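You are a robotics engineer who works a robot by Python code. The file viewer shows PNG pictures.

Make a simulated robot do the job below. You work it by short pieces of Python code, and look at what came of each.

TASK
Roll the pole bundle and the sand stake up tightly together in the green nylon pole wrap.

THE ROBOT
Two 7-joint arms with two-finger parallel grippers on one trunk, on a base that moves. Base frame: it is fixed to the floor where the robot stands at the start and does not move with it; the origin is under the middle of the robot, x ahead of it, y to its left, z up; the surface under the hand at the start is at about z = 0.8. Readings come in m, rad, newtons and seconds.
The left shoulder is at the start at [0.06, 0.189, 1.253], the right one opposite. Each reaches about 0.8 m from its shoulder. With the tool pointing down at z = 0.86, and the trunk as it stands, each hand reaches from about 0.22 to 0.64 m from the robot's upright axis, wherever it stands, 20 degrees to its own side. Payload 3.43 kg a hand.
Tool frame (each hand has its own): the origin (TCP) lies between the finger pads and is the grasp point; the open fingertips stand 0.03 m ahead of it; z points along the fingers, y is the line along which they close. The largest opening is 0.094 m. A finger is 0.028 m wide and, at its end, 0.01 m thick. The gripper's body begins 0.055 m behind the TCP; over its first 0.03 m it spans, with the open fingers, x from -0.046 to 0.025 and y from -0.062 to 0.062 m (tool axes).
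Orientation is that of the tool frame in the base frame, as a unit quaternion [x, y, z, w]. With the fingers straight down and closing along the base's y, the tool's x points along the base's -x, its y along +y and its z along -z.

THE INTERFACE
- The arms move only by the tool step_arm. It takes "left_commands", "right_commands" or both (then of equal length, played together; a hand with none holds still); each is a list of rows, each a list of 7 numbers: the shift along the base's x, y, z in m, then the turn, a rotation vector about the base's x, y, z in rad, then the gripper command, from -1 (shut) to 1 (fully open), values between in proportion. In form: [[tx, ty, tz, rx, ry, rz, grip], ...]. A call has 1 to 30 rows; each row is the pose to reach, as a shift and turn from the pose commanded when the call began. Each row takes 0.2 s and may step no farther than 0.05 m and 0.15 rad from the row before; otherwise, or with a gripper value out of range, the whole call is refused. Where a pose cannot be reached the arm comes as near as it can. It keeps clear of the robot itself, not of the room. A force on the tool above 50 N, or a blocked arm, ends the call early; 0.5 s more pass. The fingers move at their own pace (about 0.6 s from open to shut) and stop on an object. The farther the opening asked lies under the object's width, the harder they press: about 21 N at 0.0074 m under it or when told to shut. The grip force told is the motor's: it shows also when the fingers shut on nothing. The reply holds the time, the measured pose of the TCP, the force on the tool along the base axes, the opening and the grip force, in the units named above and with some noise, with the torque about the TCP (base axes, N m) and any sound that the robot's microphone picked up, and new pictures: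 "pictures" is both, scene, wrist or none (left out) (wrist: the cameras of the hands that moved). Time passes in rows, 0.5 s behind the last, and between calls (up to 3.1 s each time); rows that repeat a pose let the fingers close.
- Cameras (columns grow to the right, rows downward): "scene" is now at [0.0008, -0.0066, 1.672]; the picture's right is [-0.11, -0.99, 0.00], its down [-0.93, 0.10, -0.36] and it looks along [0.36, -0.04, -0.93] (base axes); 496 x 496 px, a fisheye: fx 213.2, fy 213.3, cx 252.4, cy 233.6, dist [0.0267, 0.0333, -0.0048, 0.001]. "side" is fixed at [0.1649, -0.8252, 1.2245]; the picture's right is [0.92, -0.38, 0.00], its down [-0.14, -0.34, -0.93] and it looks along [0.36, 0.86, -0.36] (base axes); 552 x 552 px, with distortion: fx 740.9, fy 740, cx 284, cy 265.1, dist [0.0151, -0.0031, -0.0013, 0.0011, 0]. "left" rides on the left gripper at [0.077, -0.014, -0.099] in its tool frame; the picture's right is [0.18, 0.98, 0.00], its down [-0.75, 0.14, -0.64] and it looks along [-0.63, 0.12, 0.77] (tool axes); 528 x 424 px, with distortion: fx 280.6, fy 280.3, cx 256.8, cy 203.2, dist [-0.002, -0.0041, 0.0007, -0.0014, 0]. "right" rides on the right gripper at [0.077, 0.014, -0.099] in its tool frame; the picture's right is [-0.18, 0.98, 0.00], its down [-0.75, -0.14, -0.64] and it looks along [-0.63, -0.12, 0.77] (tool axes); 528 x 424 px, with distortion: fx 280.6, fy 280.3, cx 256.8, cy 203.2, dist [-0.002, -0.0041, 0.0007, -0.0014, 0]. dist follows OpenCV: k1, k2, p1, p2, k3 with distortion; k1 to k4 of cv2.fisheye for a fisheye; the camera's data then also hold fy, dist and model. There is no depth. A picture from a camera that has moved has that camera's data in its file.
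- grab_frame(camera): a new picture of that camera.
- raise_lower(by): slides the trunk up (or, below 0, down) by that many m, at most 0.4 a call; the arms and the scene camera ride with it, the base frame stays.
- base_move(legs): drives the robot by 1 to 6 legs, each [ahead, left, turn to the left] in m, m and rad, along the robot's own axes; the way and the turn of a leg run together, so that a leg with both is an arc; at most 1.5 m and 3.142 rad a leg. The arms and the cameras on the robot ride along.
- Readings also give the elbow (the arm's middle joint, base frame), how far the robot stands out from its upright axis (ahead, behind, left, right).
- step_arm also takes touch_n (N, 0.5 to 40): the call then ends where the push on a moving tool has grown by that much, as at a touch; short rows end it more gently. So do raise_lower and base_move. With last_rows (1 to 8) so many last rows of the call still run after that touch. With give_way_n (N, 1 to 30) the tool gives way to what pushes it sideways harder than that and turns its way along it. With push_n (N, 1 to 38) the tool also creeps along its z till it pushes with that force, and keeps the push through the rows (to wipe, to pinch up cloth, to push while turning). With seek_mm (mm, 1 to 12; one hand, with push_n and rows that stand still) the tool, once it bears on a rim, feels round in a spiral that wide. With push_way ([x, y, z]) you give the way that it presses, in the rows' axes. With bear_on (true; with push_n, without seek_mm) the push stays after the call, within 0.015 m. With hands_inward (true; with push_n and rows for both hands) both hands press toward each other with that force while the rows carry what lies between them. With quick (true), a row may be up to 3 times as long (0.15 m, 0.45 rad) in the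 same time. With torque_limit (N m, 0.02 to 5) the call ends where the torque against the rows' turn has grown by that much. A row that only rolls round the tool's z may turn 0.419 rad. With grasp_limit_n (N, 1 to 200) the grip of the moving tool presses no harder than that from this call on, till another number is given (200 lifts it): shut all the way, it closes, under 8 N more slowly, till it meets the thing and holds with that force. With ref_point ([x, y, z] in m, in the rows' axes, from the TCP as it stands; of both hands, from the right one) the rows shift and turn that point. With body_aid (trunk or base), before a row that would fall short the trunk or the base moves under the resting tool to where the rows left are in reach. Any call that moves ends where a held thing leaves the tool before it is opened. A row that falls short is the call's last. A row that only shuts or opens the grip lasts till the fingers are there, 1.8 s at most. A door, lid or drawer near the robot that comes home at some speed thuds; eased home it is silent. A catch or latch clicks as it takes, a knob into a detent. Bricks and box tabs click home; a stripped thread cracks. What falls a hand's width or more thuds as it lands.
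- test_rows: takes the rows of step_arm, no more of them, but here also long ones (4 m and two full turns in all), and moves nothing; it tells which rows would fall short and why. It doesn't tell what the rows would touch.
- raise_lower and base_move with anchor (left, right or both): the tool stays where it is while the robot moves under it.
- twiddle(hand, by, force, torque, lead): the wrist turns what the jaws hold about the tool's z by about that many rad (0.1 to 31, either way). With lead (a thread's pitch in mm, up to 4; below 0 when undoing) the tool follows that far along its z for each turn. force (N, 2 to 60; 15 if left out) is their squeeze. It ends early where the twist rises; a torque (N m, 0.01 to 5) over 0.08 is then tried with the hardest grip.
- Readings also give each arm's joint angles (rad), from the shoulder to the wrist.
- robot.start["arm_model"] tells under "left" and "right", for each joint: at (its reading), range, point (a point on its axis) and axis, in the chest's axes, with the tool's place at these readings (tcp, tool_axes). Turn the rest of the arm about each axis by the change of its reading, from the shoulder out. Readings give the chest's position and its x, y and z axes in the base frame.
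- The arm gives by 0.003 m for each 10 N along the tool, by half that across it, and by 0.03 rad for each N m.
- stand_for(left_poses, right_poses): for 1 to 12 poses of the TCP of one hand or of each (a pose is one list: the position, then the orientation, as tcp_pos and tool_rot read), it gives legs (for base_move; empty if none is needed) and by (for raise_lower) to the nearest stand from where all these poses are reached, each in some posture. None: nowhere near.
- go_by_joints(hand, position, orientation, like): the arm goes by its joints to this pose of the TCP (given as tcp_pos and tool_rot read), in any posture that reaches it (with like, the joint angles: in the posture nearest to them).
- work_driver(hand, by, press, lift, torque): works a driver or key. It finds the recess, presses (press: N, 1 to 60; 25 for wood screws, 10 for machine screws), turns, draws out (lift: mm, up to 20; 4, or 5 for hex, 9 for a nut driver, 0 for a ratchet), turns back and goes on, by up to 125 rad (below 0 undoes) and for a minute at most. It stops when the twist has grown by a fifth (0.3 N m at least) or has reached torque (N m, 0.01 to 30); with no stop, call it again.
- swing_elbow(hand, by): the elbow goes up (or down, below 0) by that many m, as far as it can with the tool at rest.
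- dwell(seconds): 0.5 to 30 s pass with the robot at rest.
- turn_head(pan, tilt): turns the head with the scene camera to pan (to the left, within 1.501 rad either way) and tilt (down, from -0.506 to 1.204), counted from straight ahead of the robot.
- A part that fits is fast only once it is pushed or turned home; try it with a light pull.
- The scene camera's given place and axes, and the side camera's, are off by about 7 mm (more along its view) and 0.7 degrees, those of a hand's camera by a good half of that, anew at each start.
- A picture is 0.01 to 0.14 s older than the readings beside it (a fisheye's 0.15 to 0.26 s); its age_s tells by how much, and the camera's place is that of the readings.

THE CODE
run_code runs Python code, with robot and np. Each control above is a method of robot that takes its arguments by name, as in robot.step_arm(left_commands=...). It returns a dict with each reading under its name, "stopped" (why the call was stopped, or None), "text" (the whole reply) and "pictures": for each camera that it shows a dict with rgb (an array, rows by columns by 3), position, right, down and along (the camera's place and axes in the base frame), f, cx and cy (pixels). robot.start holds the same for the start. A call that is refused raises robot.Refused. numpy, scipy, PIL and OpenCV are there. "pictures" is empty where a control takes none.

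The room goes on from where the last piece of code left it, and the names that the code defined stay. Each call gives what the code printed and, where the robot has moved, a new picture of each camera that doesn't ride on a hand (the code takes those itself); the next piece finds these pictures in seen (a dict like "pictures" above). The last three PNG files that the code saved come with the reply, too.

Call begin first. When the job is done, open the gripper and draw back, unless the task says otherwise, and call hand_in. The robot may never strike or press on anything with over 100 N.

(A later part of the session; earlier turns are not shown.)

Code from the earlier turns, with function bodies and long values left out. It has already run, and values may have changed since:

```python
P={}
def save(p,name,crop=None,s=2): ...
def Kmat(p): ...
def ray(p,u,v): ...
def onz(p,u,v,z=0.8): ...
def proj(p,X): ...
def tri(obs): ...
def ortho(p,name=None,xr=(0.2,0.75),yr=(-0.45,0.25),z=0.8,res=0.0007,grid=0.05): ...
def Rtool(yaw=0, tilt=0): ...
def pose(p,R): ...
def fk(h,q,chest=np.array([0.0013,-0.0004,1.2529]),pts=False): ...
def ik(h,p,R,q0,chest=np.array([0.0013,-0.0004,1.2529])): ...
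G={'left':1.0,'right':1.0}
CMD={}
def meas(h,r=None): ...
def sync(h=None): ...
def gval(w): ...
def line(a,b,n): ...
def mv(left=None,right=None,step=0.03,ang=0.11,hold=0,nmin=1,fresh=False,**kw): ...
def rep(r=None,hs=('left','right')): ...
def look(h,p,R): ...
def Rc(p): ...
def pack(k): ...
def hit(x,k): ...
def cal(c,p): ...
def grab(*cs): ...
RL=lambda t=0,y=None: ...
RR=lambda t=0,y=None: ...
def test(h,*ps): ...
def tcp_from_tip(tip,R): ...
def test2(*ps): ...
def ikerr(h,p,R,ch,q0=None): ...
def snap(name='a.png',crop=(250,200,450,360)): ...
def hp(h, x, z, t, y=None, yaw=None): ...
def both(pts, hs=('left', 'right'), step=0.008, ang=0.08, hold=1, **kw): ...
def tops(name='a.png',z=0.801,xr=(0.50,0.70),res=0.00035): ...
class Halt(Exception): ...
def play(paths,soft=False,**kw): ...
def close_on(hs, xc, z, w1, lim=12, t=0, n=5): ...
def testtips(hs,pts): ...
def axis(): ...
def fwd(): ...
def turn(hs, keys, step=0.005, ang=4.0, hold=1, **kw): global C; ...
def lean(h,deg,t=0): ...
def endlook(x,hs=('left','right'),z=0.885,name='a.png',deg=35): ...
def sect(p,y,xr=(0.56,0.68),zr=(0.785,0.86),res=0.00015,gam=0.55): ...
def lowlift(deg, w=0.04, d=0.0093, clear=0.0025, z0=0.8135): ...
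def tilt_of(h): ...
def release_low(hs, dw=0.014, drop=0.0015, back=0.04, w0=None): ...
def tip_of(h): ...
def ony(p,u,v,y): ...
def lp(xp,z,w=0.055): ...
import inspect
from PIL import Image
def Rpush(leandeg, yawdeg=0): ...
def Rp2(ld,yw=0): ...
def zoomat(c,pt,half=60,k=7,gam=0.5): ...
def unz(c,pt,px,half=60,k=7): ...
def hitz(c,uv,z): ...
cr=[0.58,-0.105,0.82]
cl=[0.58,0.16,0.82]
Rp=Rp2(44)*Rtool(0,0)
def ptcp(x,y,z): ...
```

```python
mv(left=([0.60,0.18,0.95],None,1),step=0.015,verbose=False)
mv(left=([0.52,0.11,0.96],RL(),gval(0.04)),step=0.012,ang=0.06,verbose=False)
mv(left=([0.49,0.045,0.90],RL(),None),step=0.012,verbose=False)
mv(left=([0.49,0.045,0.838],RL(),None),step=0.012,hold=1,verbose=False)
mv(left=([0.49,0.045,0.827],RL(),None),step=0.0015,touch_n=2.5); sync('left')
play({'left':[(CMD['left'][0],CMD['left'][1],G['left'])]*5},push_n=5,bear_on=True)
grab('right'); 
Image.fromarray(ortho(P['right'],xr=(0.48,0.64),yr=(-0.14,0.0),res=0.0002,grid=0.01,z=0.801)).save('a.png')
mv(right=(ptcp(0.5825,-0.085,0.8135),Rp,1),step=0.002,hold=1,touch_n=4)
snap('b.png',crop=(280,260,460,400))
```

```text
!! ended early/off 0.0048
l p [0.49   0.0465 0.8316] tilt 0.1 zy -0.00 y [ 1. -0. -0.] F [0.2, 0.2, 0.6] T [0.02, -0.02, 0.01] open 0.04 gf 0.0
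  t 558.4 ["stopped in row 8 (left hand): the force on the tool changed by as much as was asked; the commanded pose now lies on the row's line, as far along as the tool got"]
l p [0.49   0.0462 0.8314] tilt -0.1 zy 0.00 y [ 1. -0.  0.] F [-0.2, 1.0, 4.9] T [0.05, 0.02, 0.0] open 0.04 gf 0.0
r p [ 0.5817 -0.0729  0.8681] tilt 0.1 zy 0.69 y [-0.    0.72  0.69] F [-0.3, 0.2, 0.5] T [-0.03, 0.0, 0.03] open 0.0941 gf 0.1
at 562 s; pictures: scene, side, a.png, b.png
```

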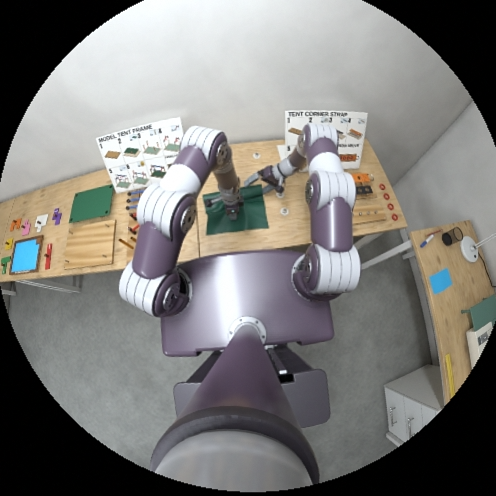

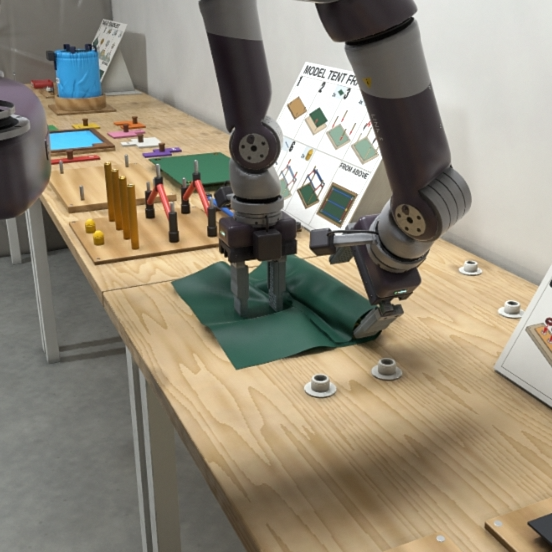

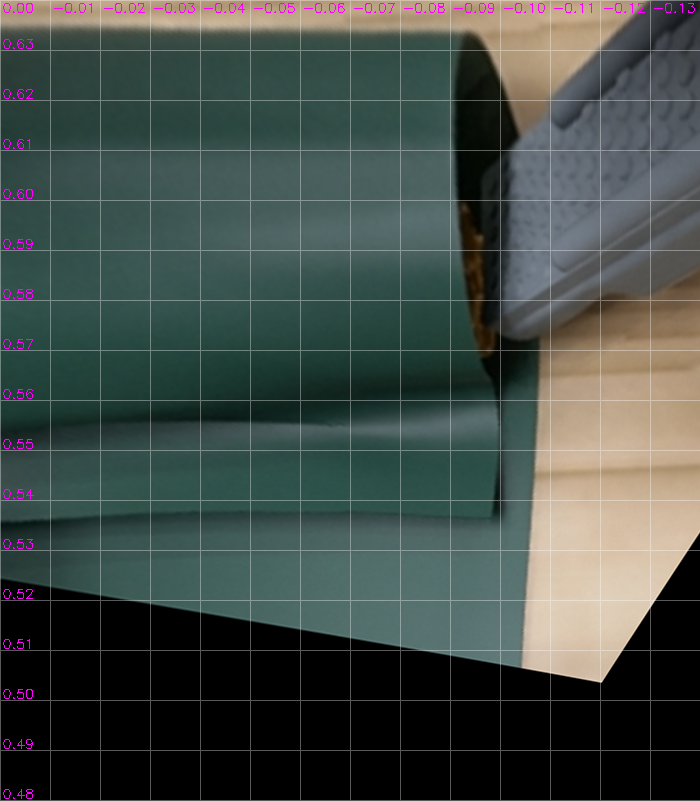

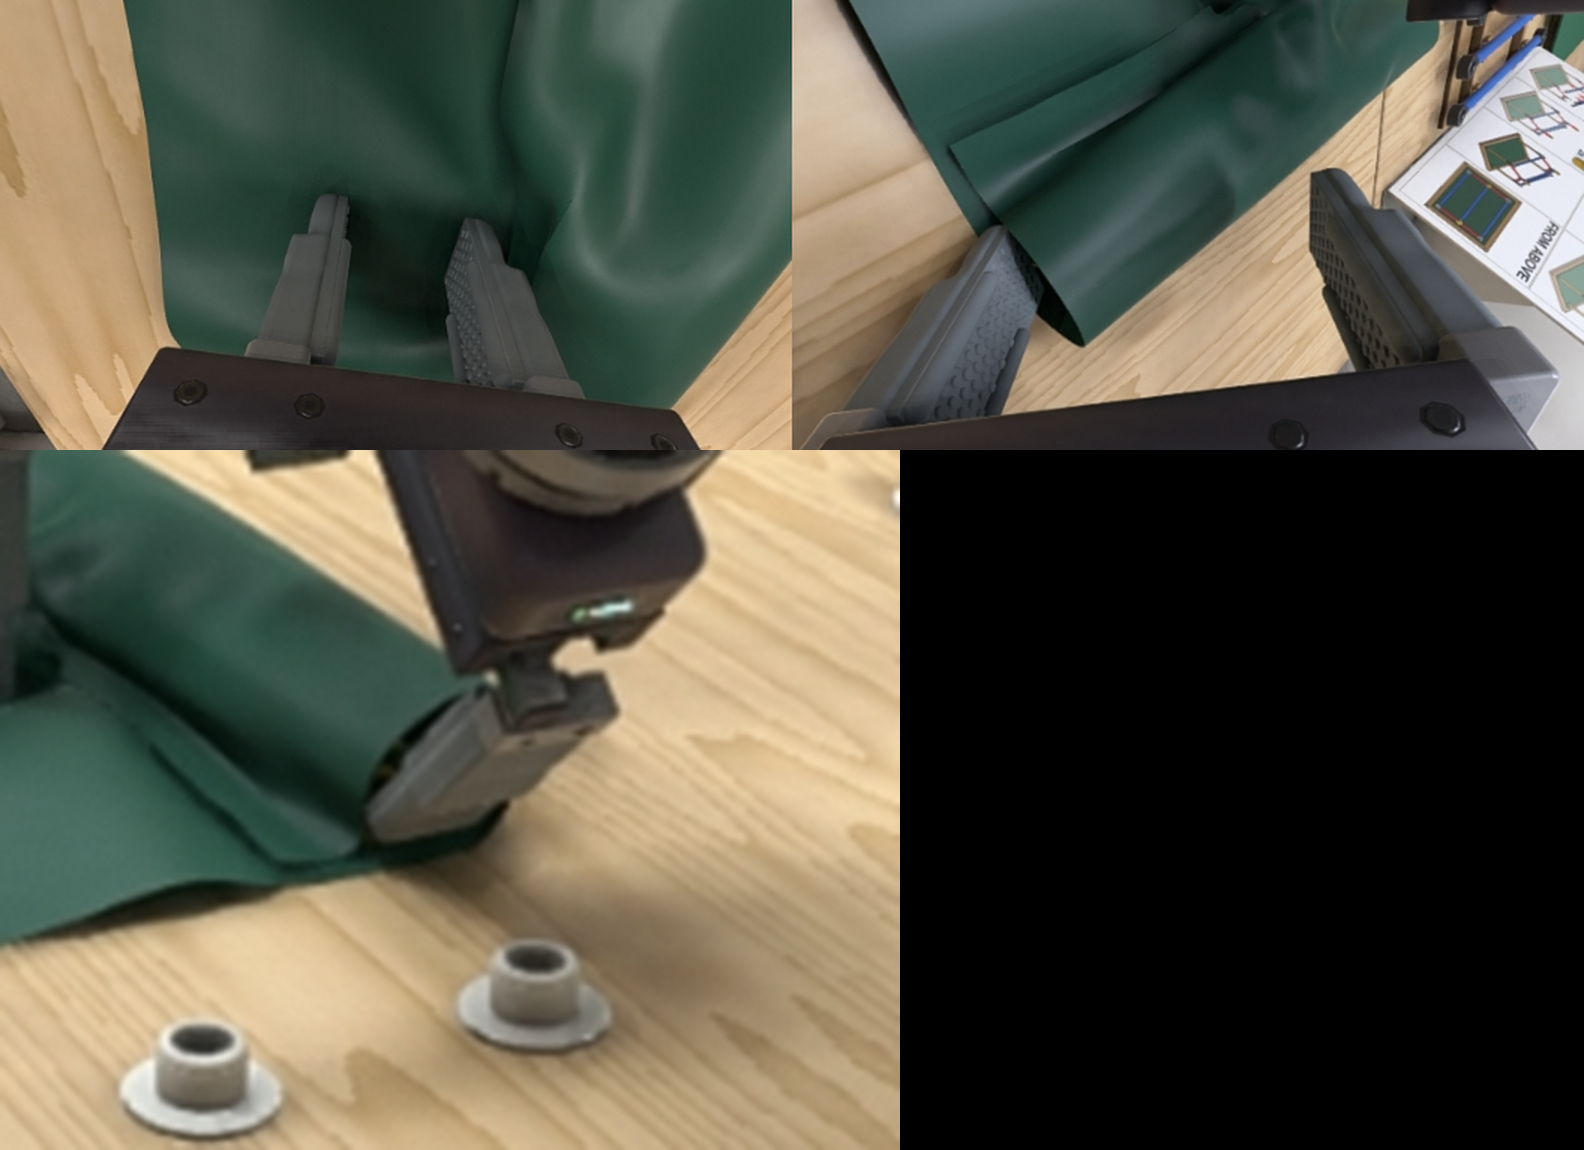

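```python
mv(right=(ptcp(0.5825,-0.120,0.8145),Rp,1),step=0.003,hold=2)
snap('b.png',crop=(160,230,460,400))
Image.fromarray(ortho(P['right'],xr=(0.48,0.64),yr=(-0.14,0.0),res=0.0002,grid=0.01,z=0.801)).save('a.png')
```

```text
r p [ 0.5804 -0.1075  0.8696] tilt 0.2 zy 0.70 y [-0.    0.72  0.7 ] F [0.2, 0.1, 1.0] T [0.02, 0.02, 0.04] open 0.094 gf 0.0
at 565 s; pictures: scene, side, b.png, a.png
```

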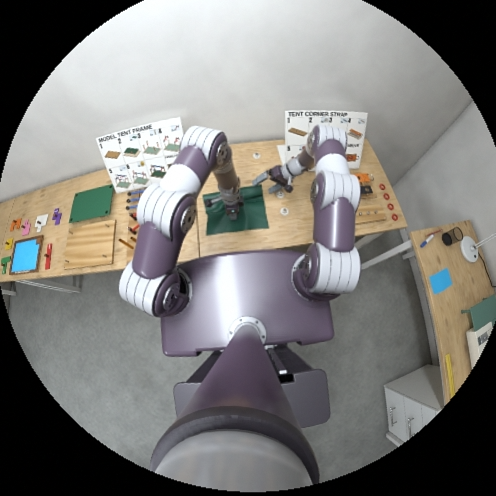

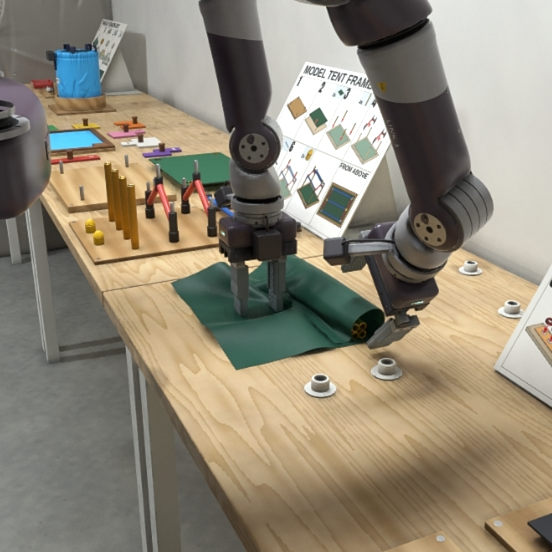

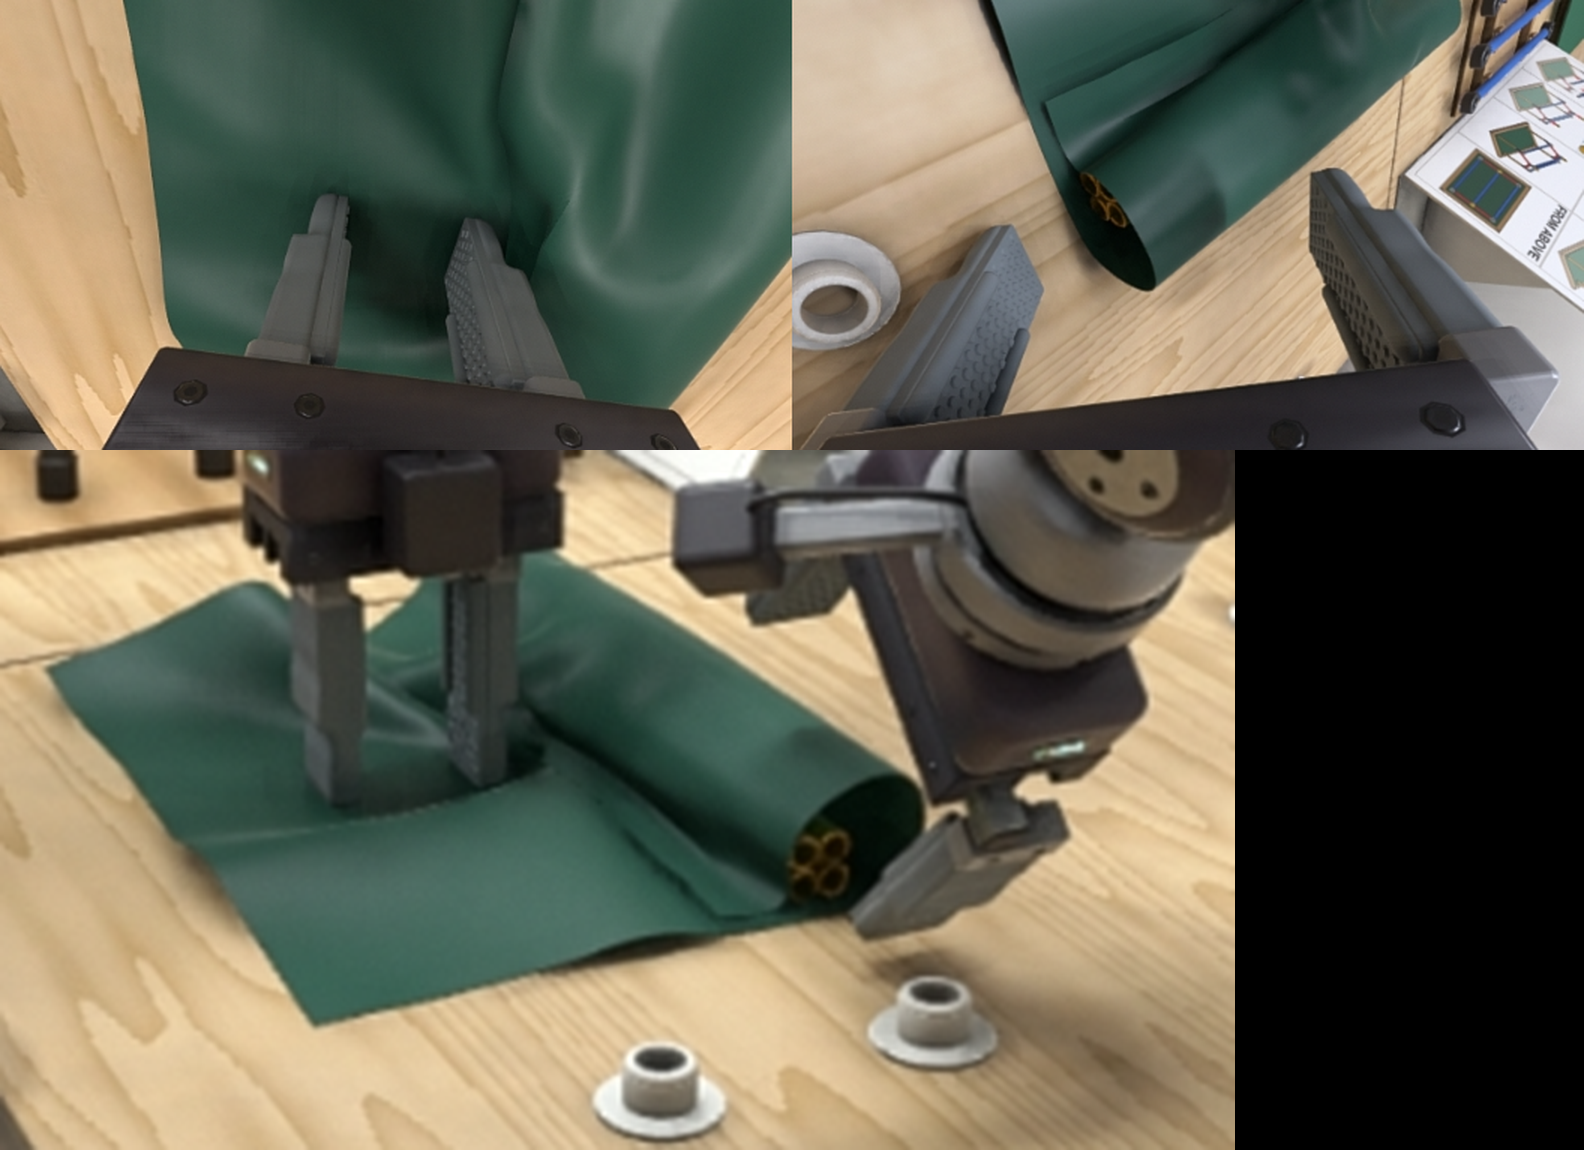

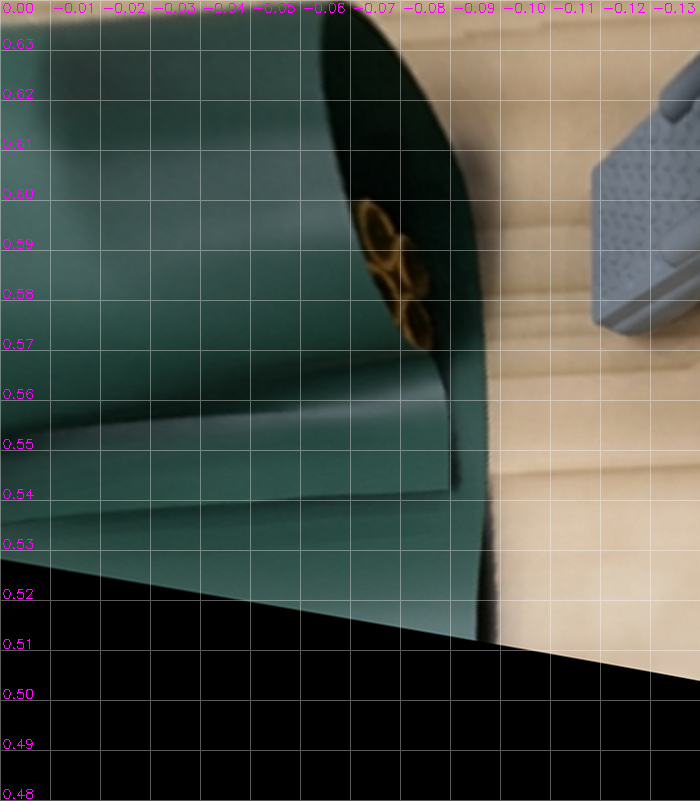

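```python
mv(right=(ptcp(0.5825,-0.135,0.87),Rp,1),step=0.01,verbose=False)
mv(left=([0.49,0.046,0.87],RL(),None),step=0.008,verbose=False)
mv(left=([0.52,0.13,0.96],RL(),1),right=([0.56,-0.11,0.97],Rp2(20)*Rtool(45,0),1),step=0.015,ang=0.08,verbose=False)
mv(right=([0.52,-0.07,0.96],RR(),1),step=0.015,ang=0.08,hold=2)
grab('left','right'); tops('a.png',xr=(0.37,0.67))
```

```text
r p [ 0.5188 -0.0683  0.9607] tilt 0.1 zy -0.00 y [-1. -0.  0.] F [0.1, 0.9, 1.0] T [0.02, 0.01, -0.02] open 0.094 gf 0.1
at 574 s; pictures: scene, side, a.png
```

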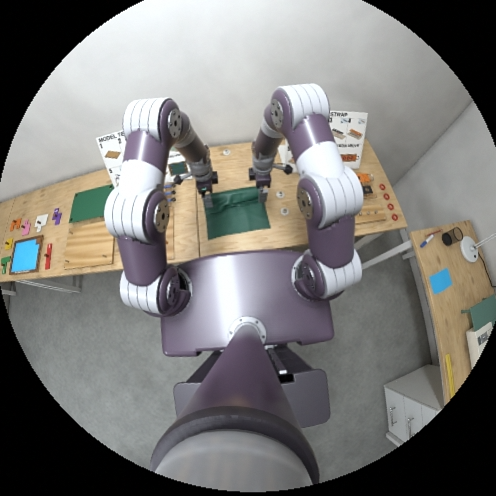

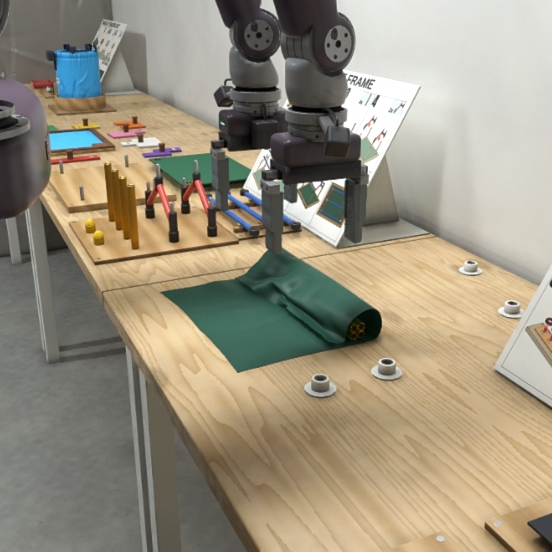

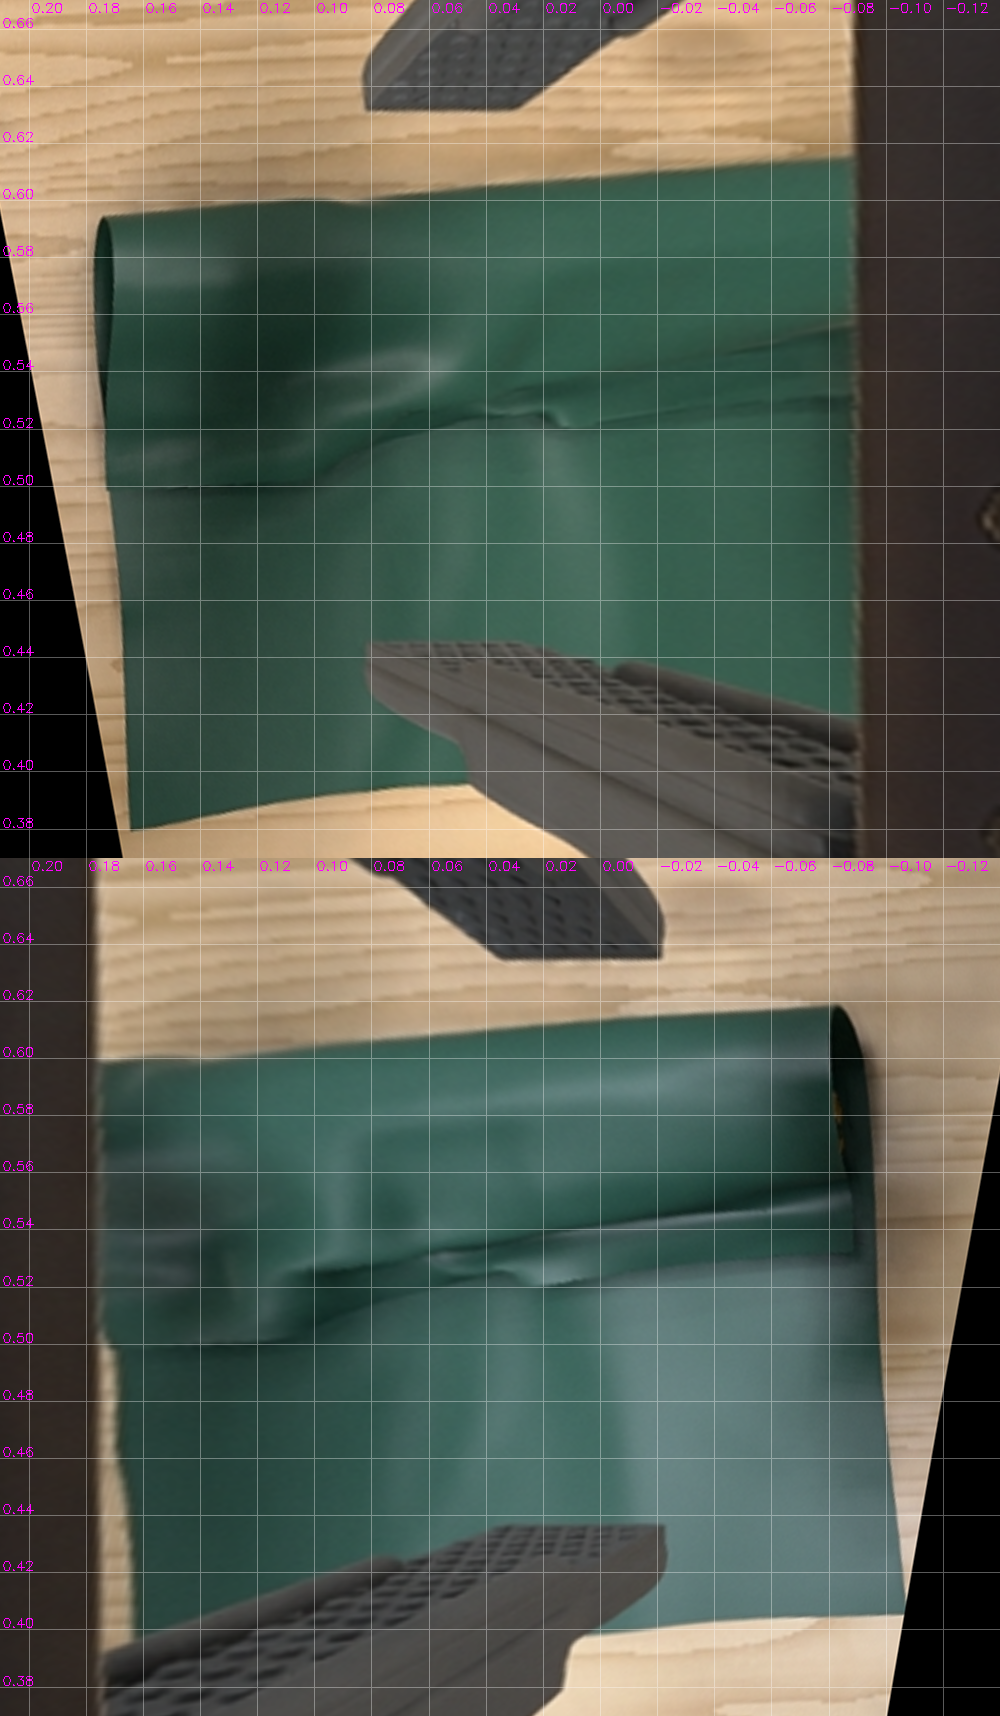

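```python
YAW=4.3; YL=0.10; YR_=-0.04
w0=0.042; xm=0.521
both([(xm,0.87,-5,gval(w0))],step=0.015,hold=0,verbose=False)
both([(xm,0.812,-5,gval(w0))],step=0.006,hold=2)
snap('a.png',crop=(200,230,420,390))
```

```text
l p [0.5144 0.1013 0.8397] tilt -4.7 zy 0.00 y [0.99 0.08 0.08] F [0.3, -0.7, 1.2] T [-0.03, -0.01, 0.01] open 0.0421 gf 0.1
r p [ 0.5227 -0.0408  0.8434] tilt -5.0 zy 0.00 y [-0.99 -0.08 -0.09] F [0.0, -0.5, -0.7] T [0.0, 0.03, -0.01] open 0.0421 gf 0.0
at 578 s; pictures: scene, side, a.png
```

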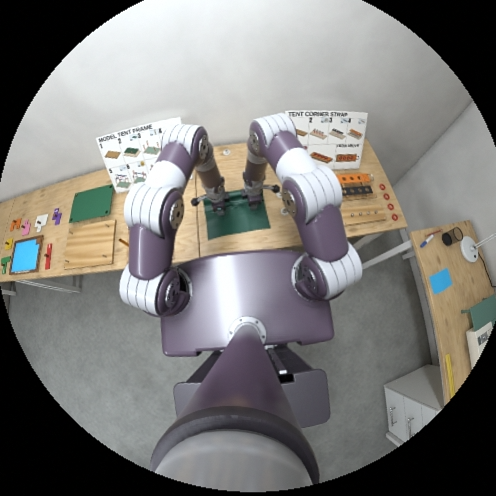

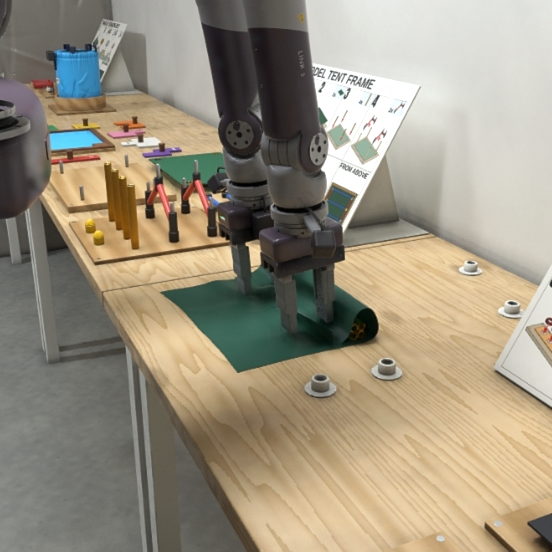

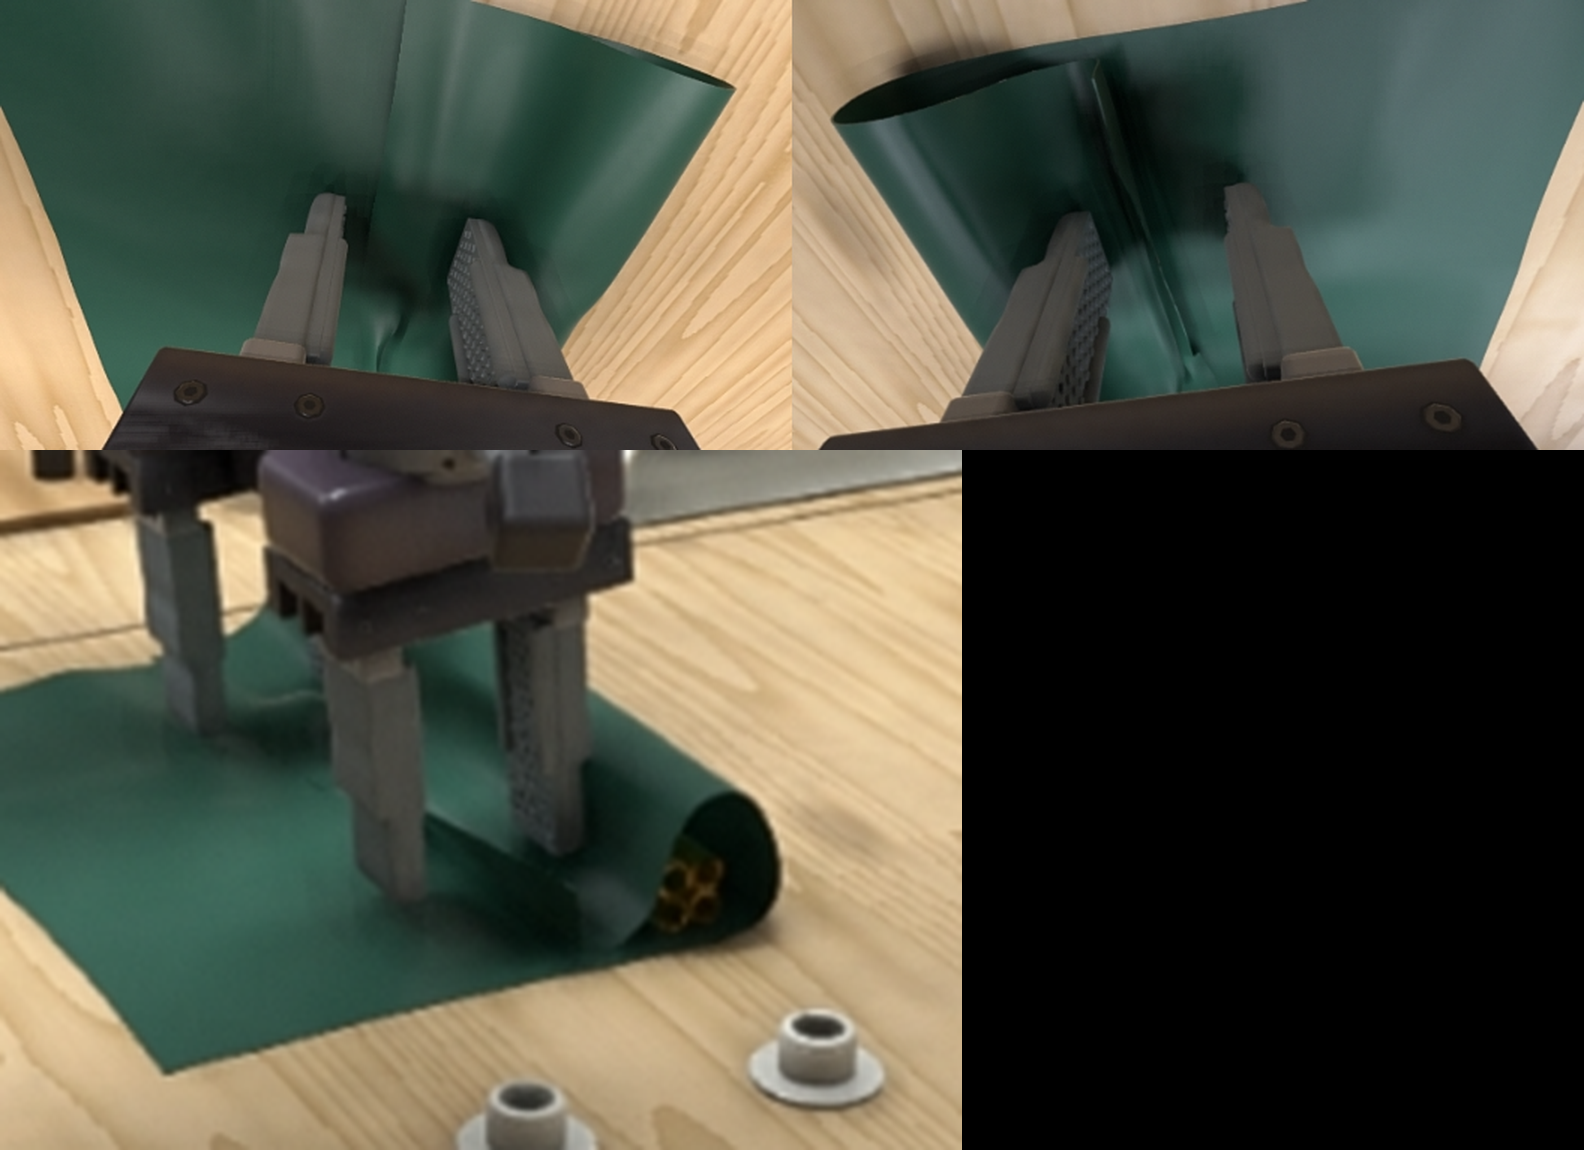

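```python
for h in ('right','left'):
    p=CMD[h][0].copy(); p[2]=0.829
    mv(**{h:(p,None,None)},step=0.0015,touch_n=2.5); sync(h)
play({h:[(CMD[h][0],CMD[h][1],G[h])]*5 for h in ('left','right')},push_n=3.5)
snap('a.png',crop=(200,230,420,390))
```

```text
!! ended early/off 0.0057
r p [ 0.5214 -0.0401  0.8342] tilt -5.0 zy 0.00 y [-0.99 -0.08 -0.09] F [0.2, 0.0, -0.4] T [0.0, 0.01, 0.04] open 0.042 gf 0.1
  t 580.5 ["stopped in row 9 (right hand): the force on the tool changed by as much as was asked; the commanded pose now lies on the row's line, as far along as the tool got"]
!! ended early/off 0.0036
l p [0.5137 0.1005 0.8325] tilt -4.6 zy 0.00 y [0.99 0.08 0.08] F [-0.5, -0.3, 0.3] T [-0.03, 0.03, -0.05] open 0.0418 gf 0.0
  t 582.3 ["stopped in row 7 (left hand): the force on the tool changed by as much as was asked; the commanded pose now lies on the row's line, as far along as the tool got"]
l p [0.5138 0.1003 0.8323] tilt -4.6 zy 0.00 y [0.99 0.07 0.08] F [-0.1, 0.8, 4.8] T [0.06, 0.13, 0.02] open 0.0418 gf 0.0
r p [ 0.5215 -0.0399  0.8341] tilt -4.9 zy 0.00 y [-0.99 -0.08 -0.08] F [0.4, -0.3, 2.7] T [-0.02, 0.02, 0.04] open 0.0415 gf 0.0
at 584 s; pictures: scene, side, a.png
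```

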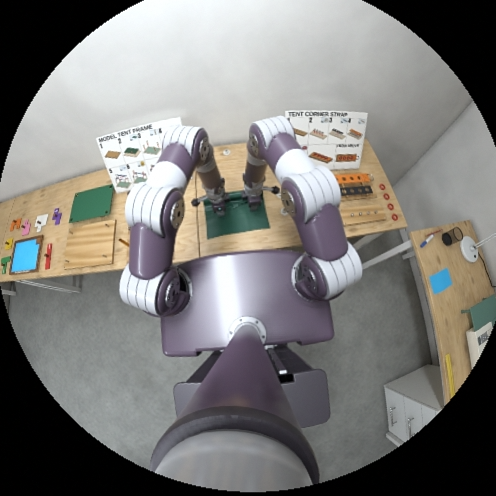

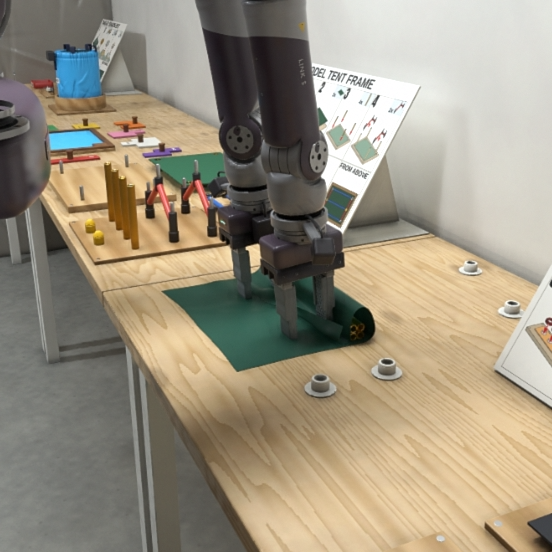

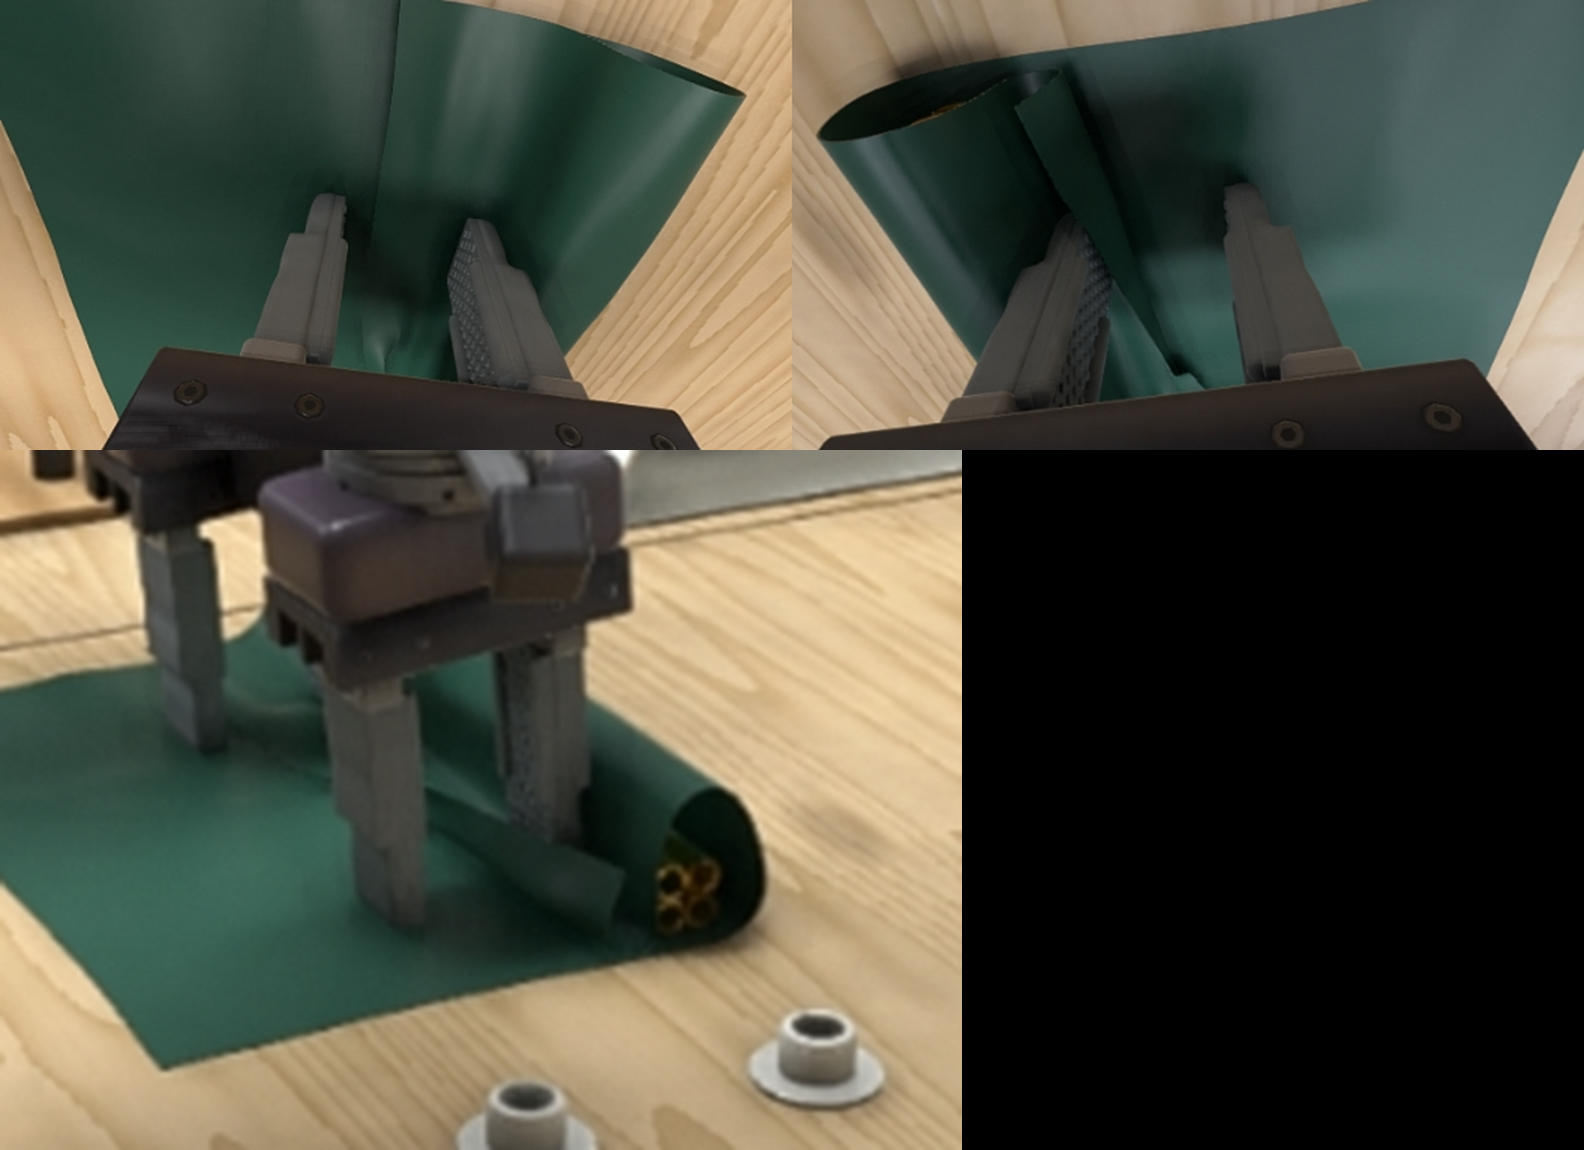

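```python
def spread(dws,n=4,**kw):
    paths={}
    for h,dw in dws.items():
        p0,R=CMD[h]; z=R.apply([0,0,1]); u=np.cross(z,axis()); u=u if u@fwd()>0 else -u
        w=(G[h]+1)*0.047; L=[]
        for k in range(1,n+2):
            L.append((p0+u*dw/2*min(k/n,1),R,gval(w+dw*(k-1)/n)))
        paths[h]=L+[L[-1]]*2
    return play(paths,**kw)
spread({'left':0.016,'right':0.016},push_n=3.5)
snap('a.png',crop=(200,230,420,390))
```

```text
l p [0.5201 0.0999 0.8332] tilt -4.8 zy 0.00 y [0.99 0.07 0.08] F [-1.7, -0.5, 4.6] T [0.02, 0.08, -0.01] open 0.0569 gf 0.1
r p [ 0.5303 -0.0404  0.8341] tilt -4.6 zy 0.00 y [-0.99 -0.07 -0.08] F [0.2, 0.4, 1.8] T [-0.01, 0.08, -0.02] open 0.0576 gf 0.0
at 585 s; pictures: scene, side, a.png
```

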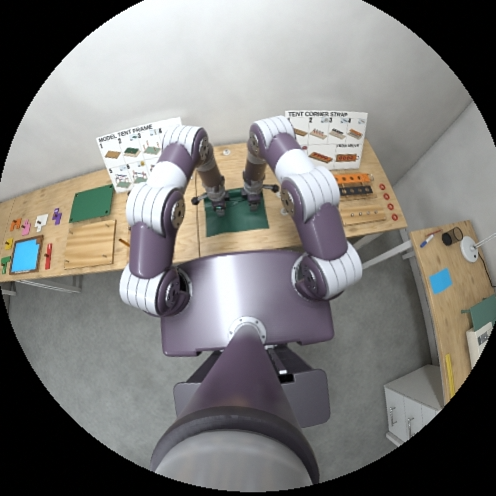

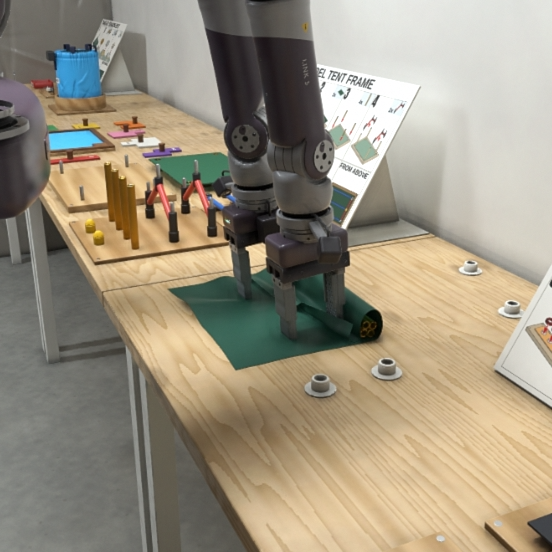

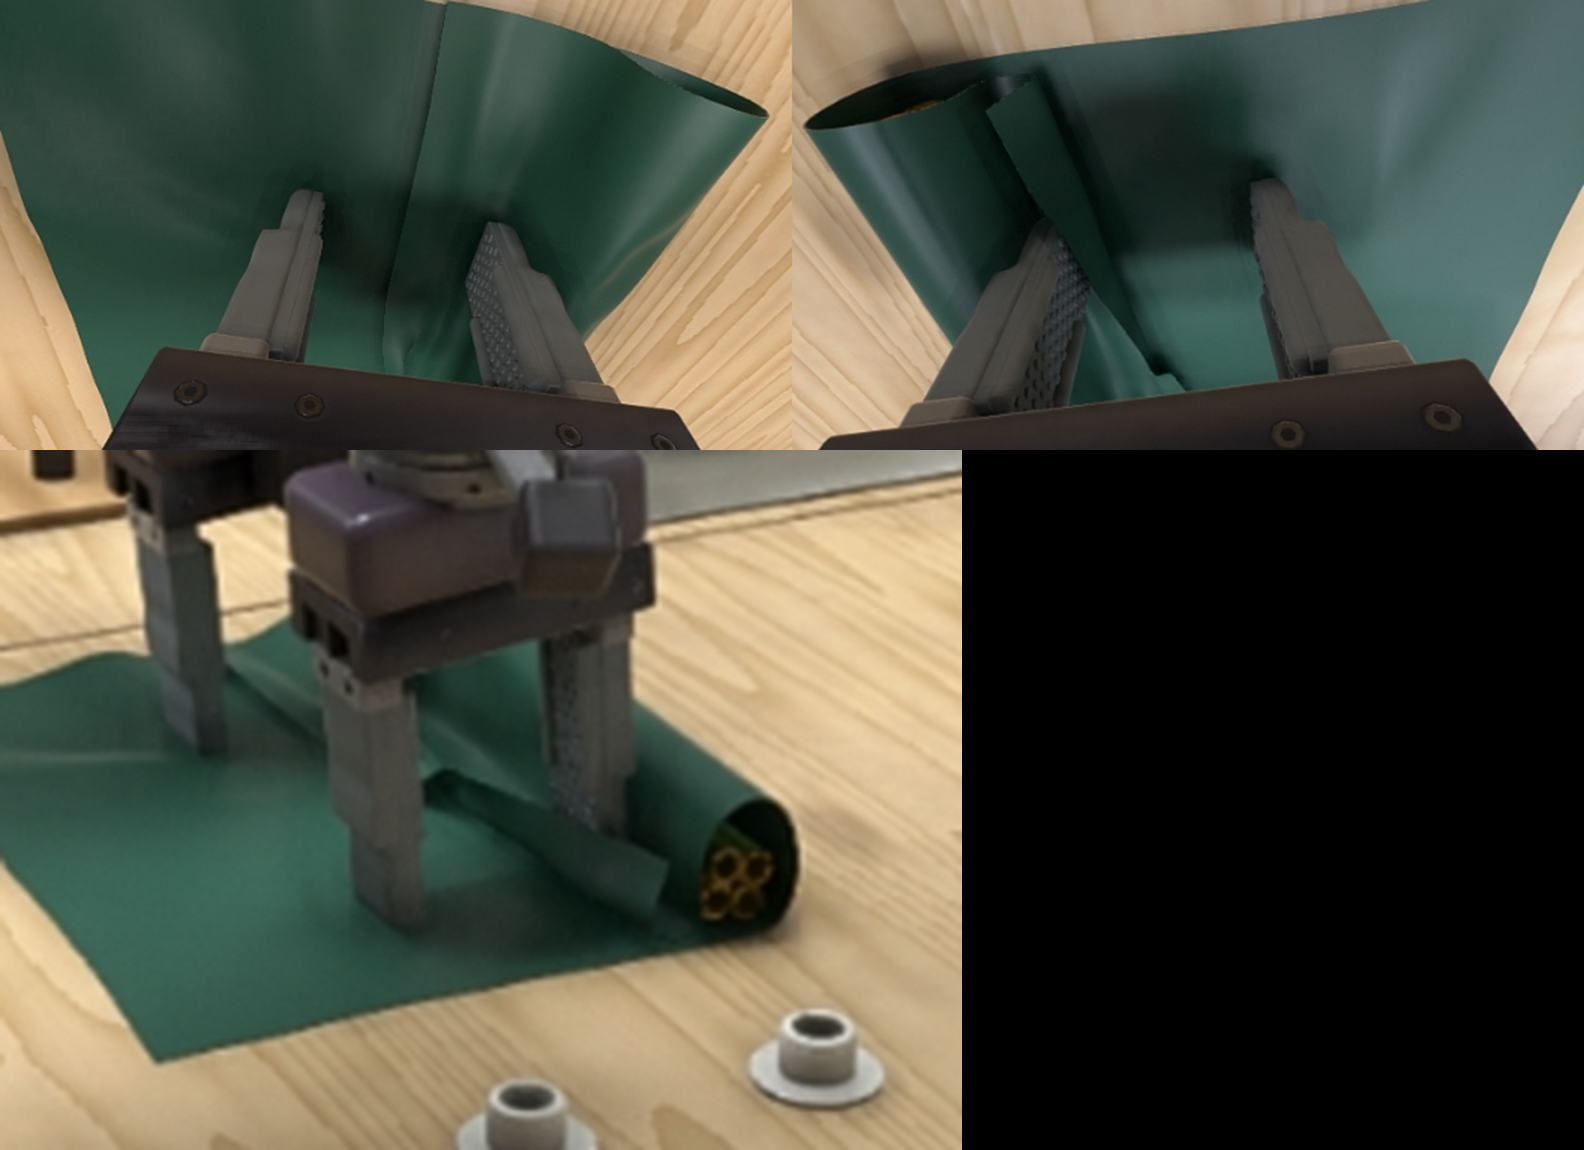

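```python
spread({'left':0.007,'right':0.008},n=2,push_n=4)
snap('a.png',crop=(200,230,420,390))
Image.fromarray(sect(P['side'],-0.088,xr=(0.53,0.65))).save('b.png')
```

```text
l p [0.5233 0.1001 0.8348] tilt -4.5 zy 0.00 y [0.99 0.07 0.08] F [-2.7, 0.2, 2.5] T [0.03, 0.06, -0.01] open 0.0648 gf 0.0
r p [ 0.534  -0.0396  0.835 ] tilt -4.7 zy 0.00 y [-0.99 -0.07 -0.08] F [-1.2, -0.3, 5.8] T [-0.01, 0.16, 0.01] open 0.0655 gf 0.0
at 587 s; pictures: scene, side, a.png, b.png
```

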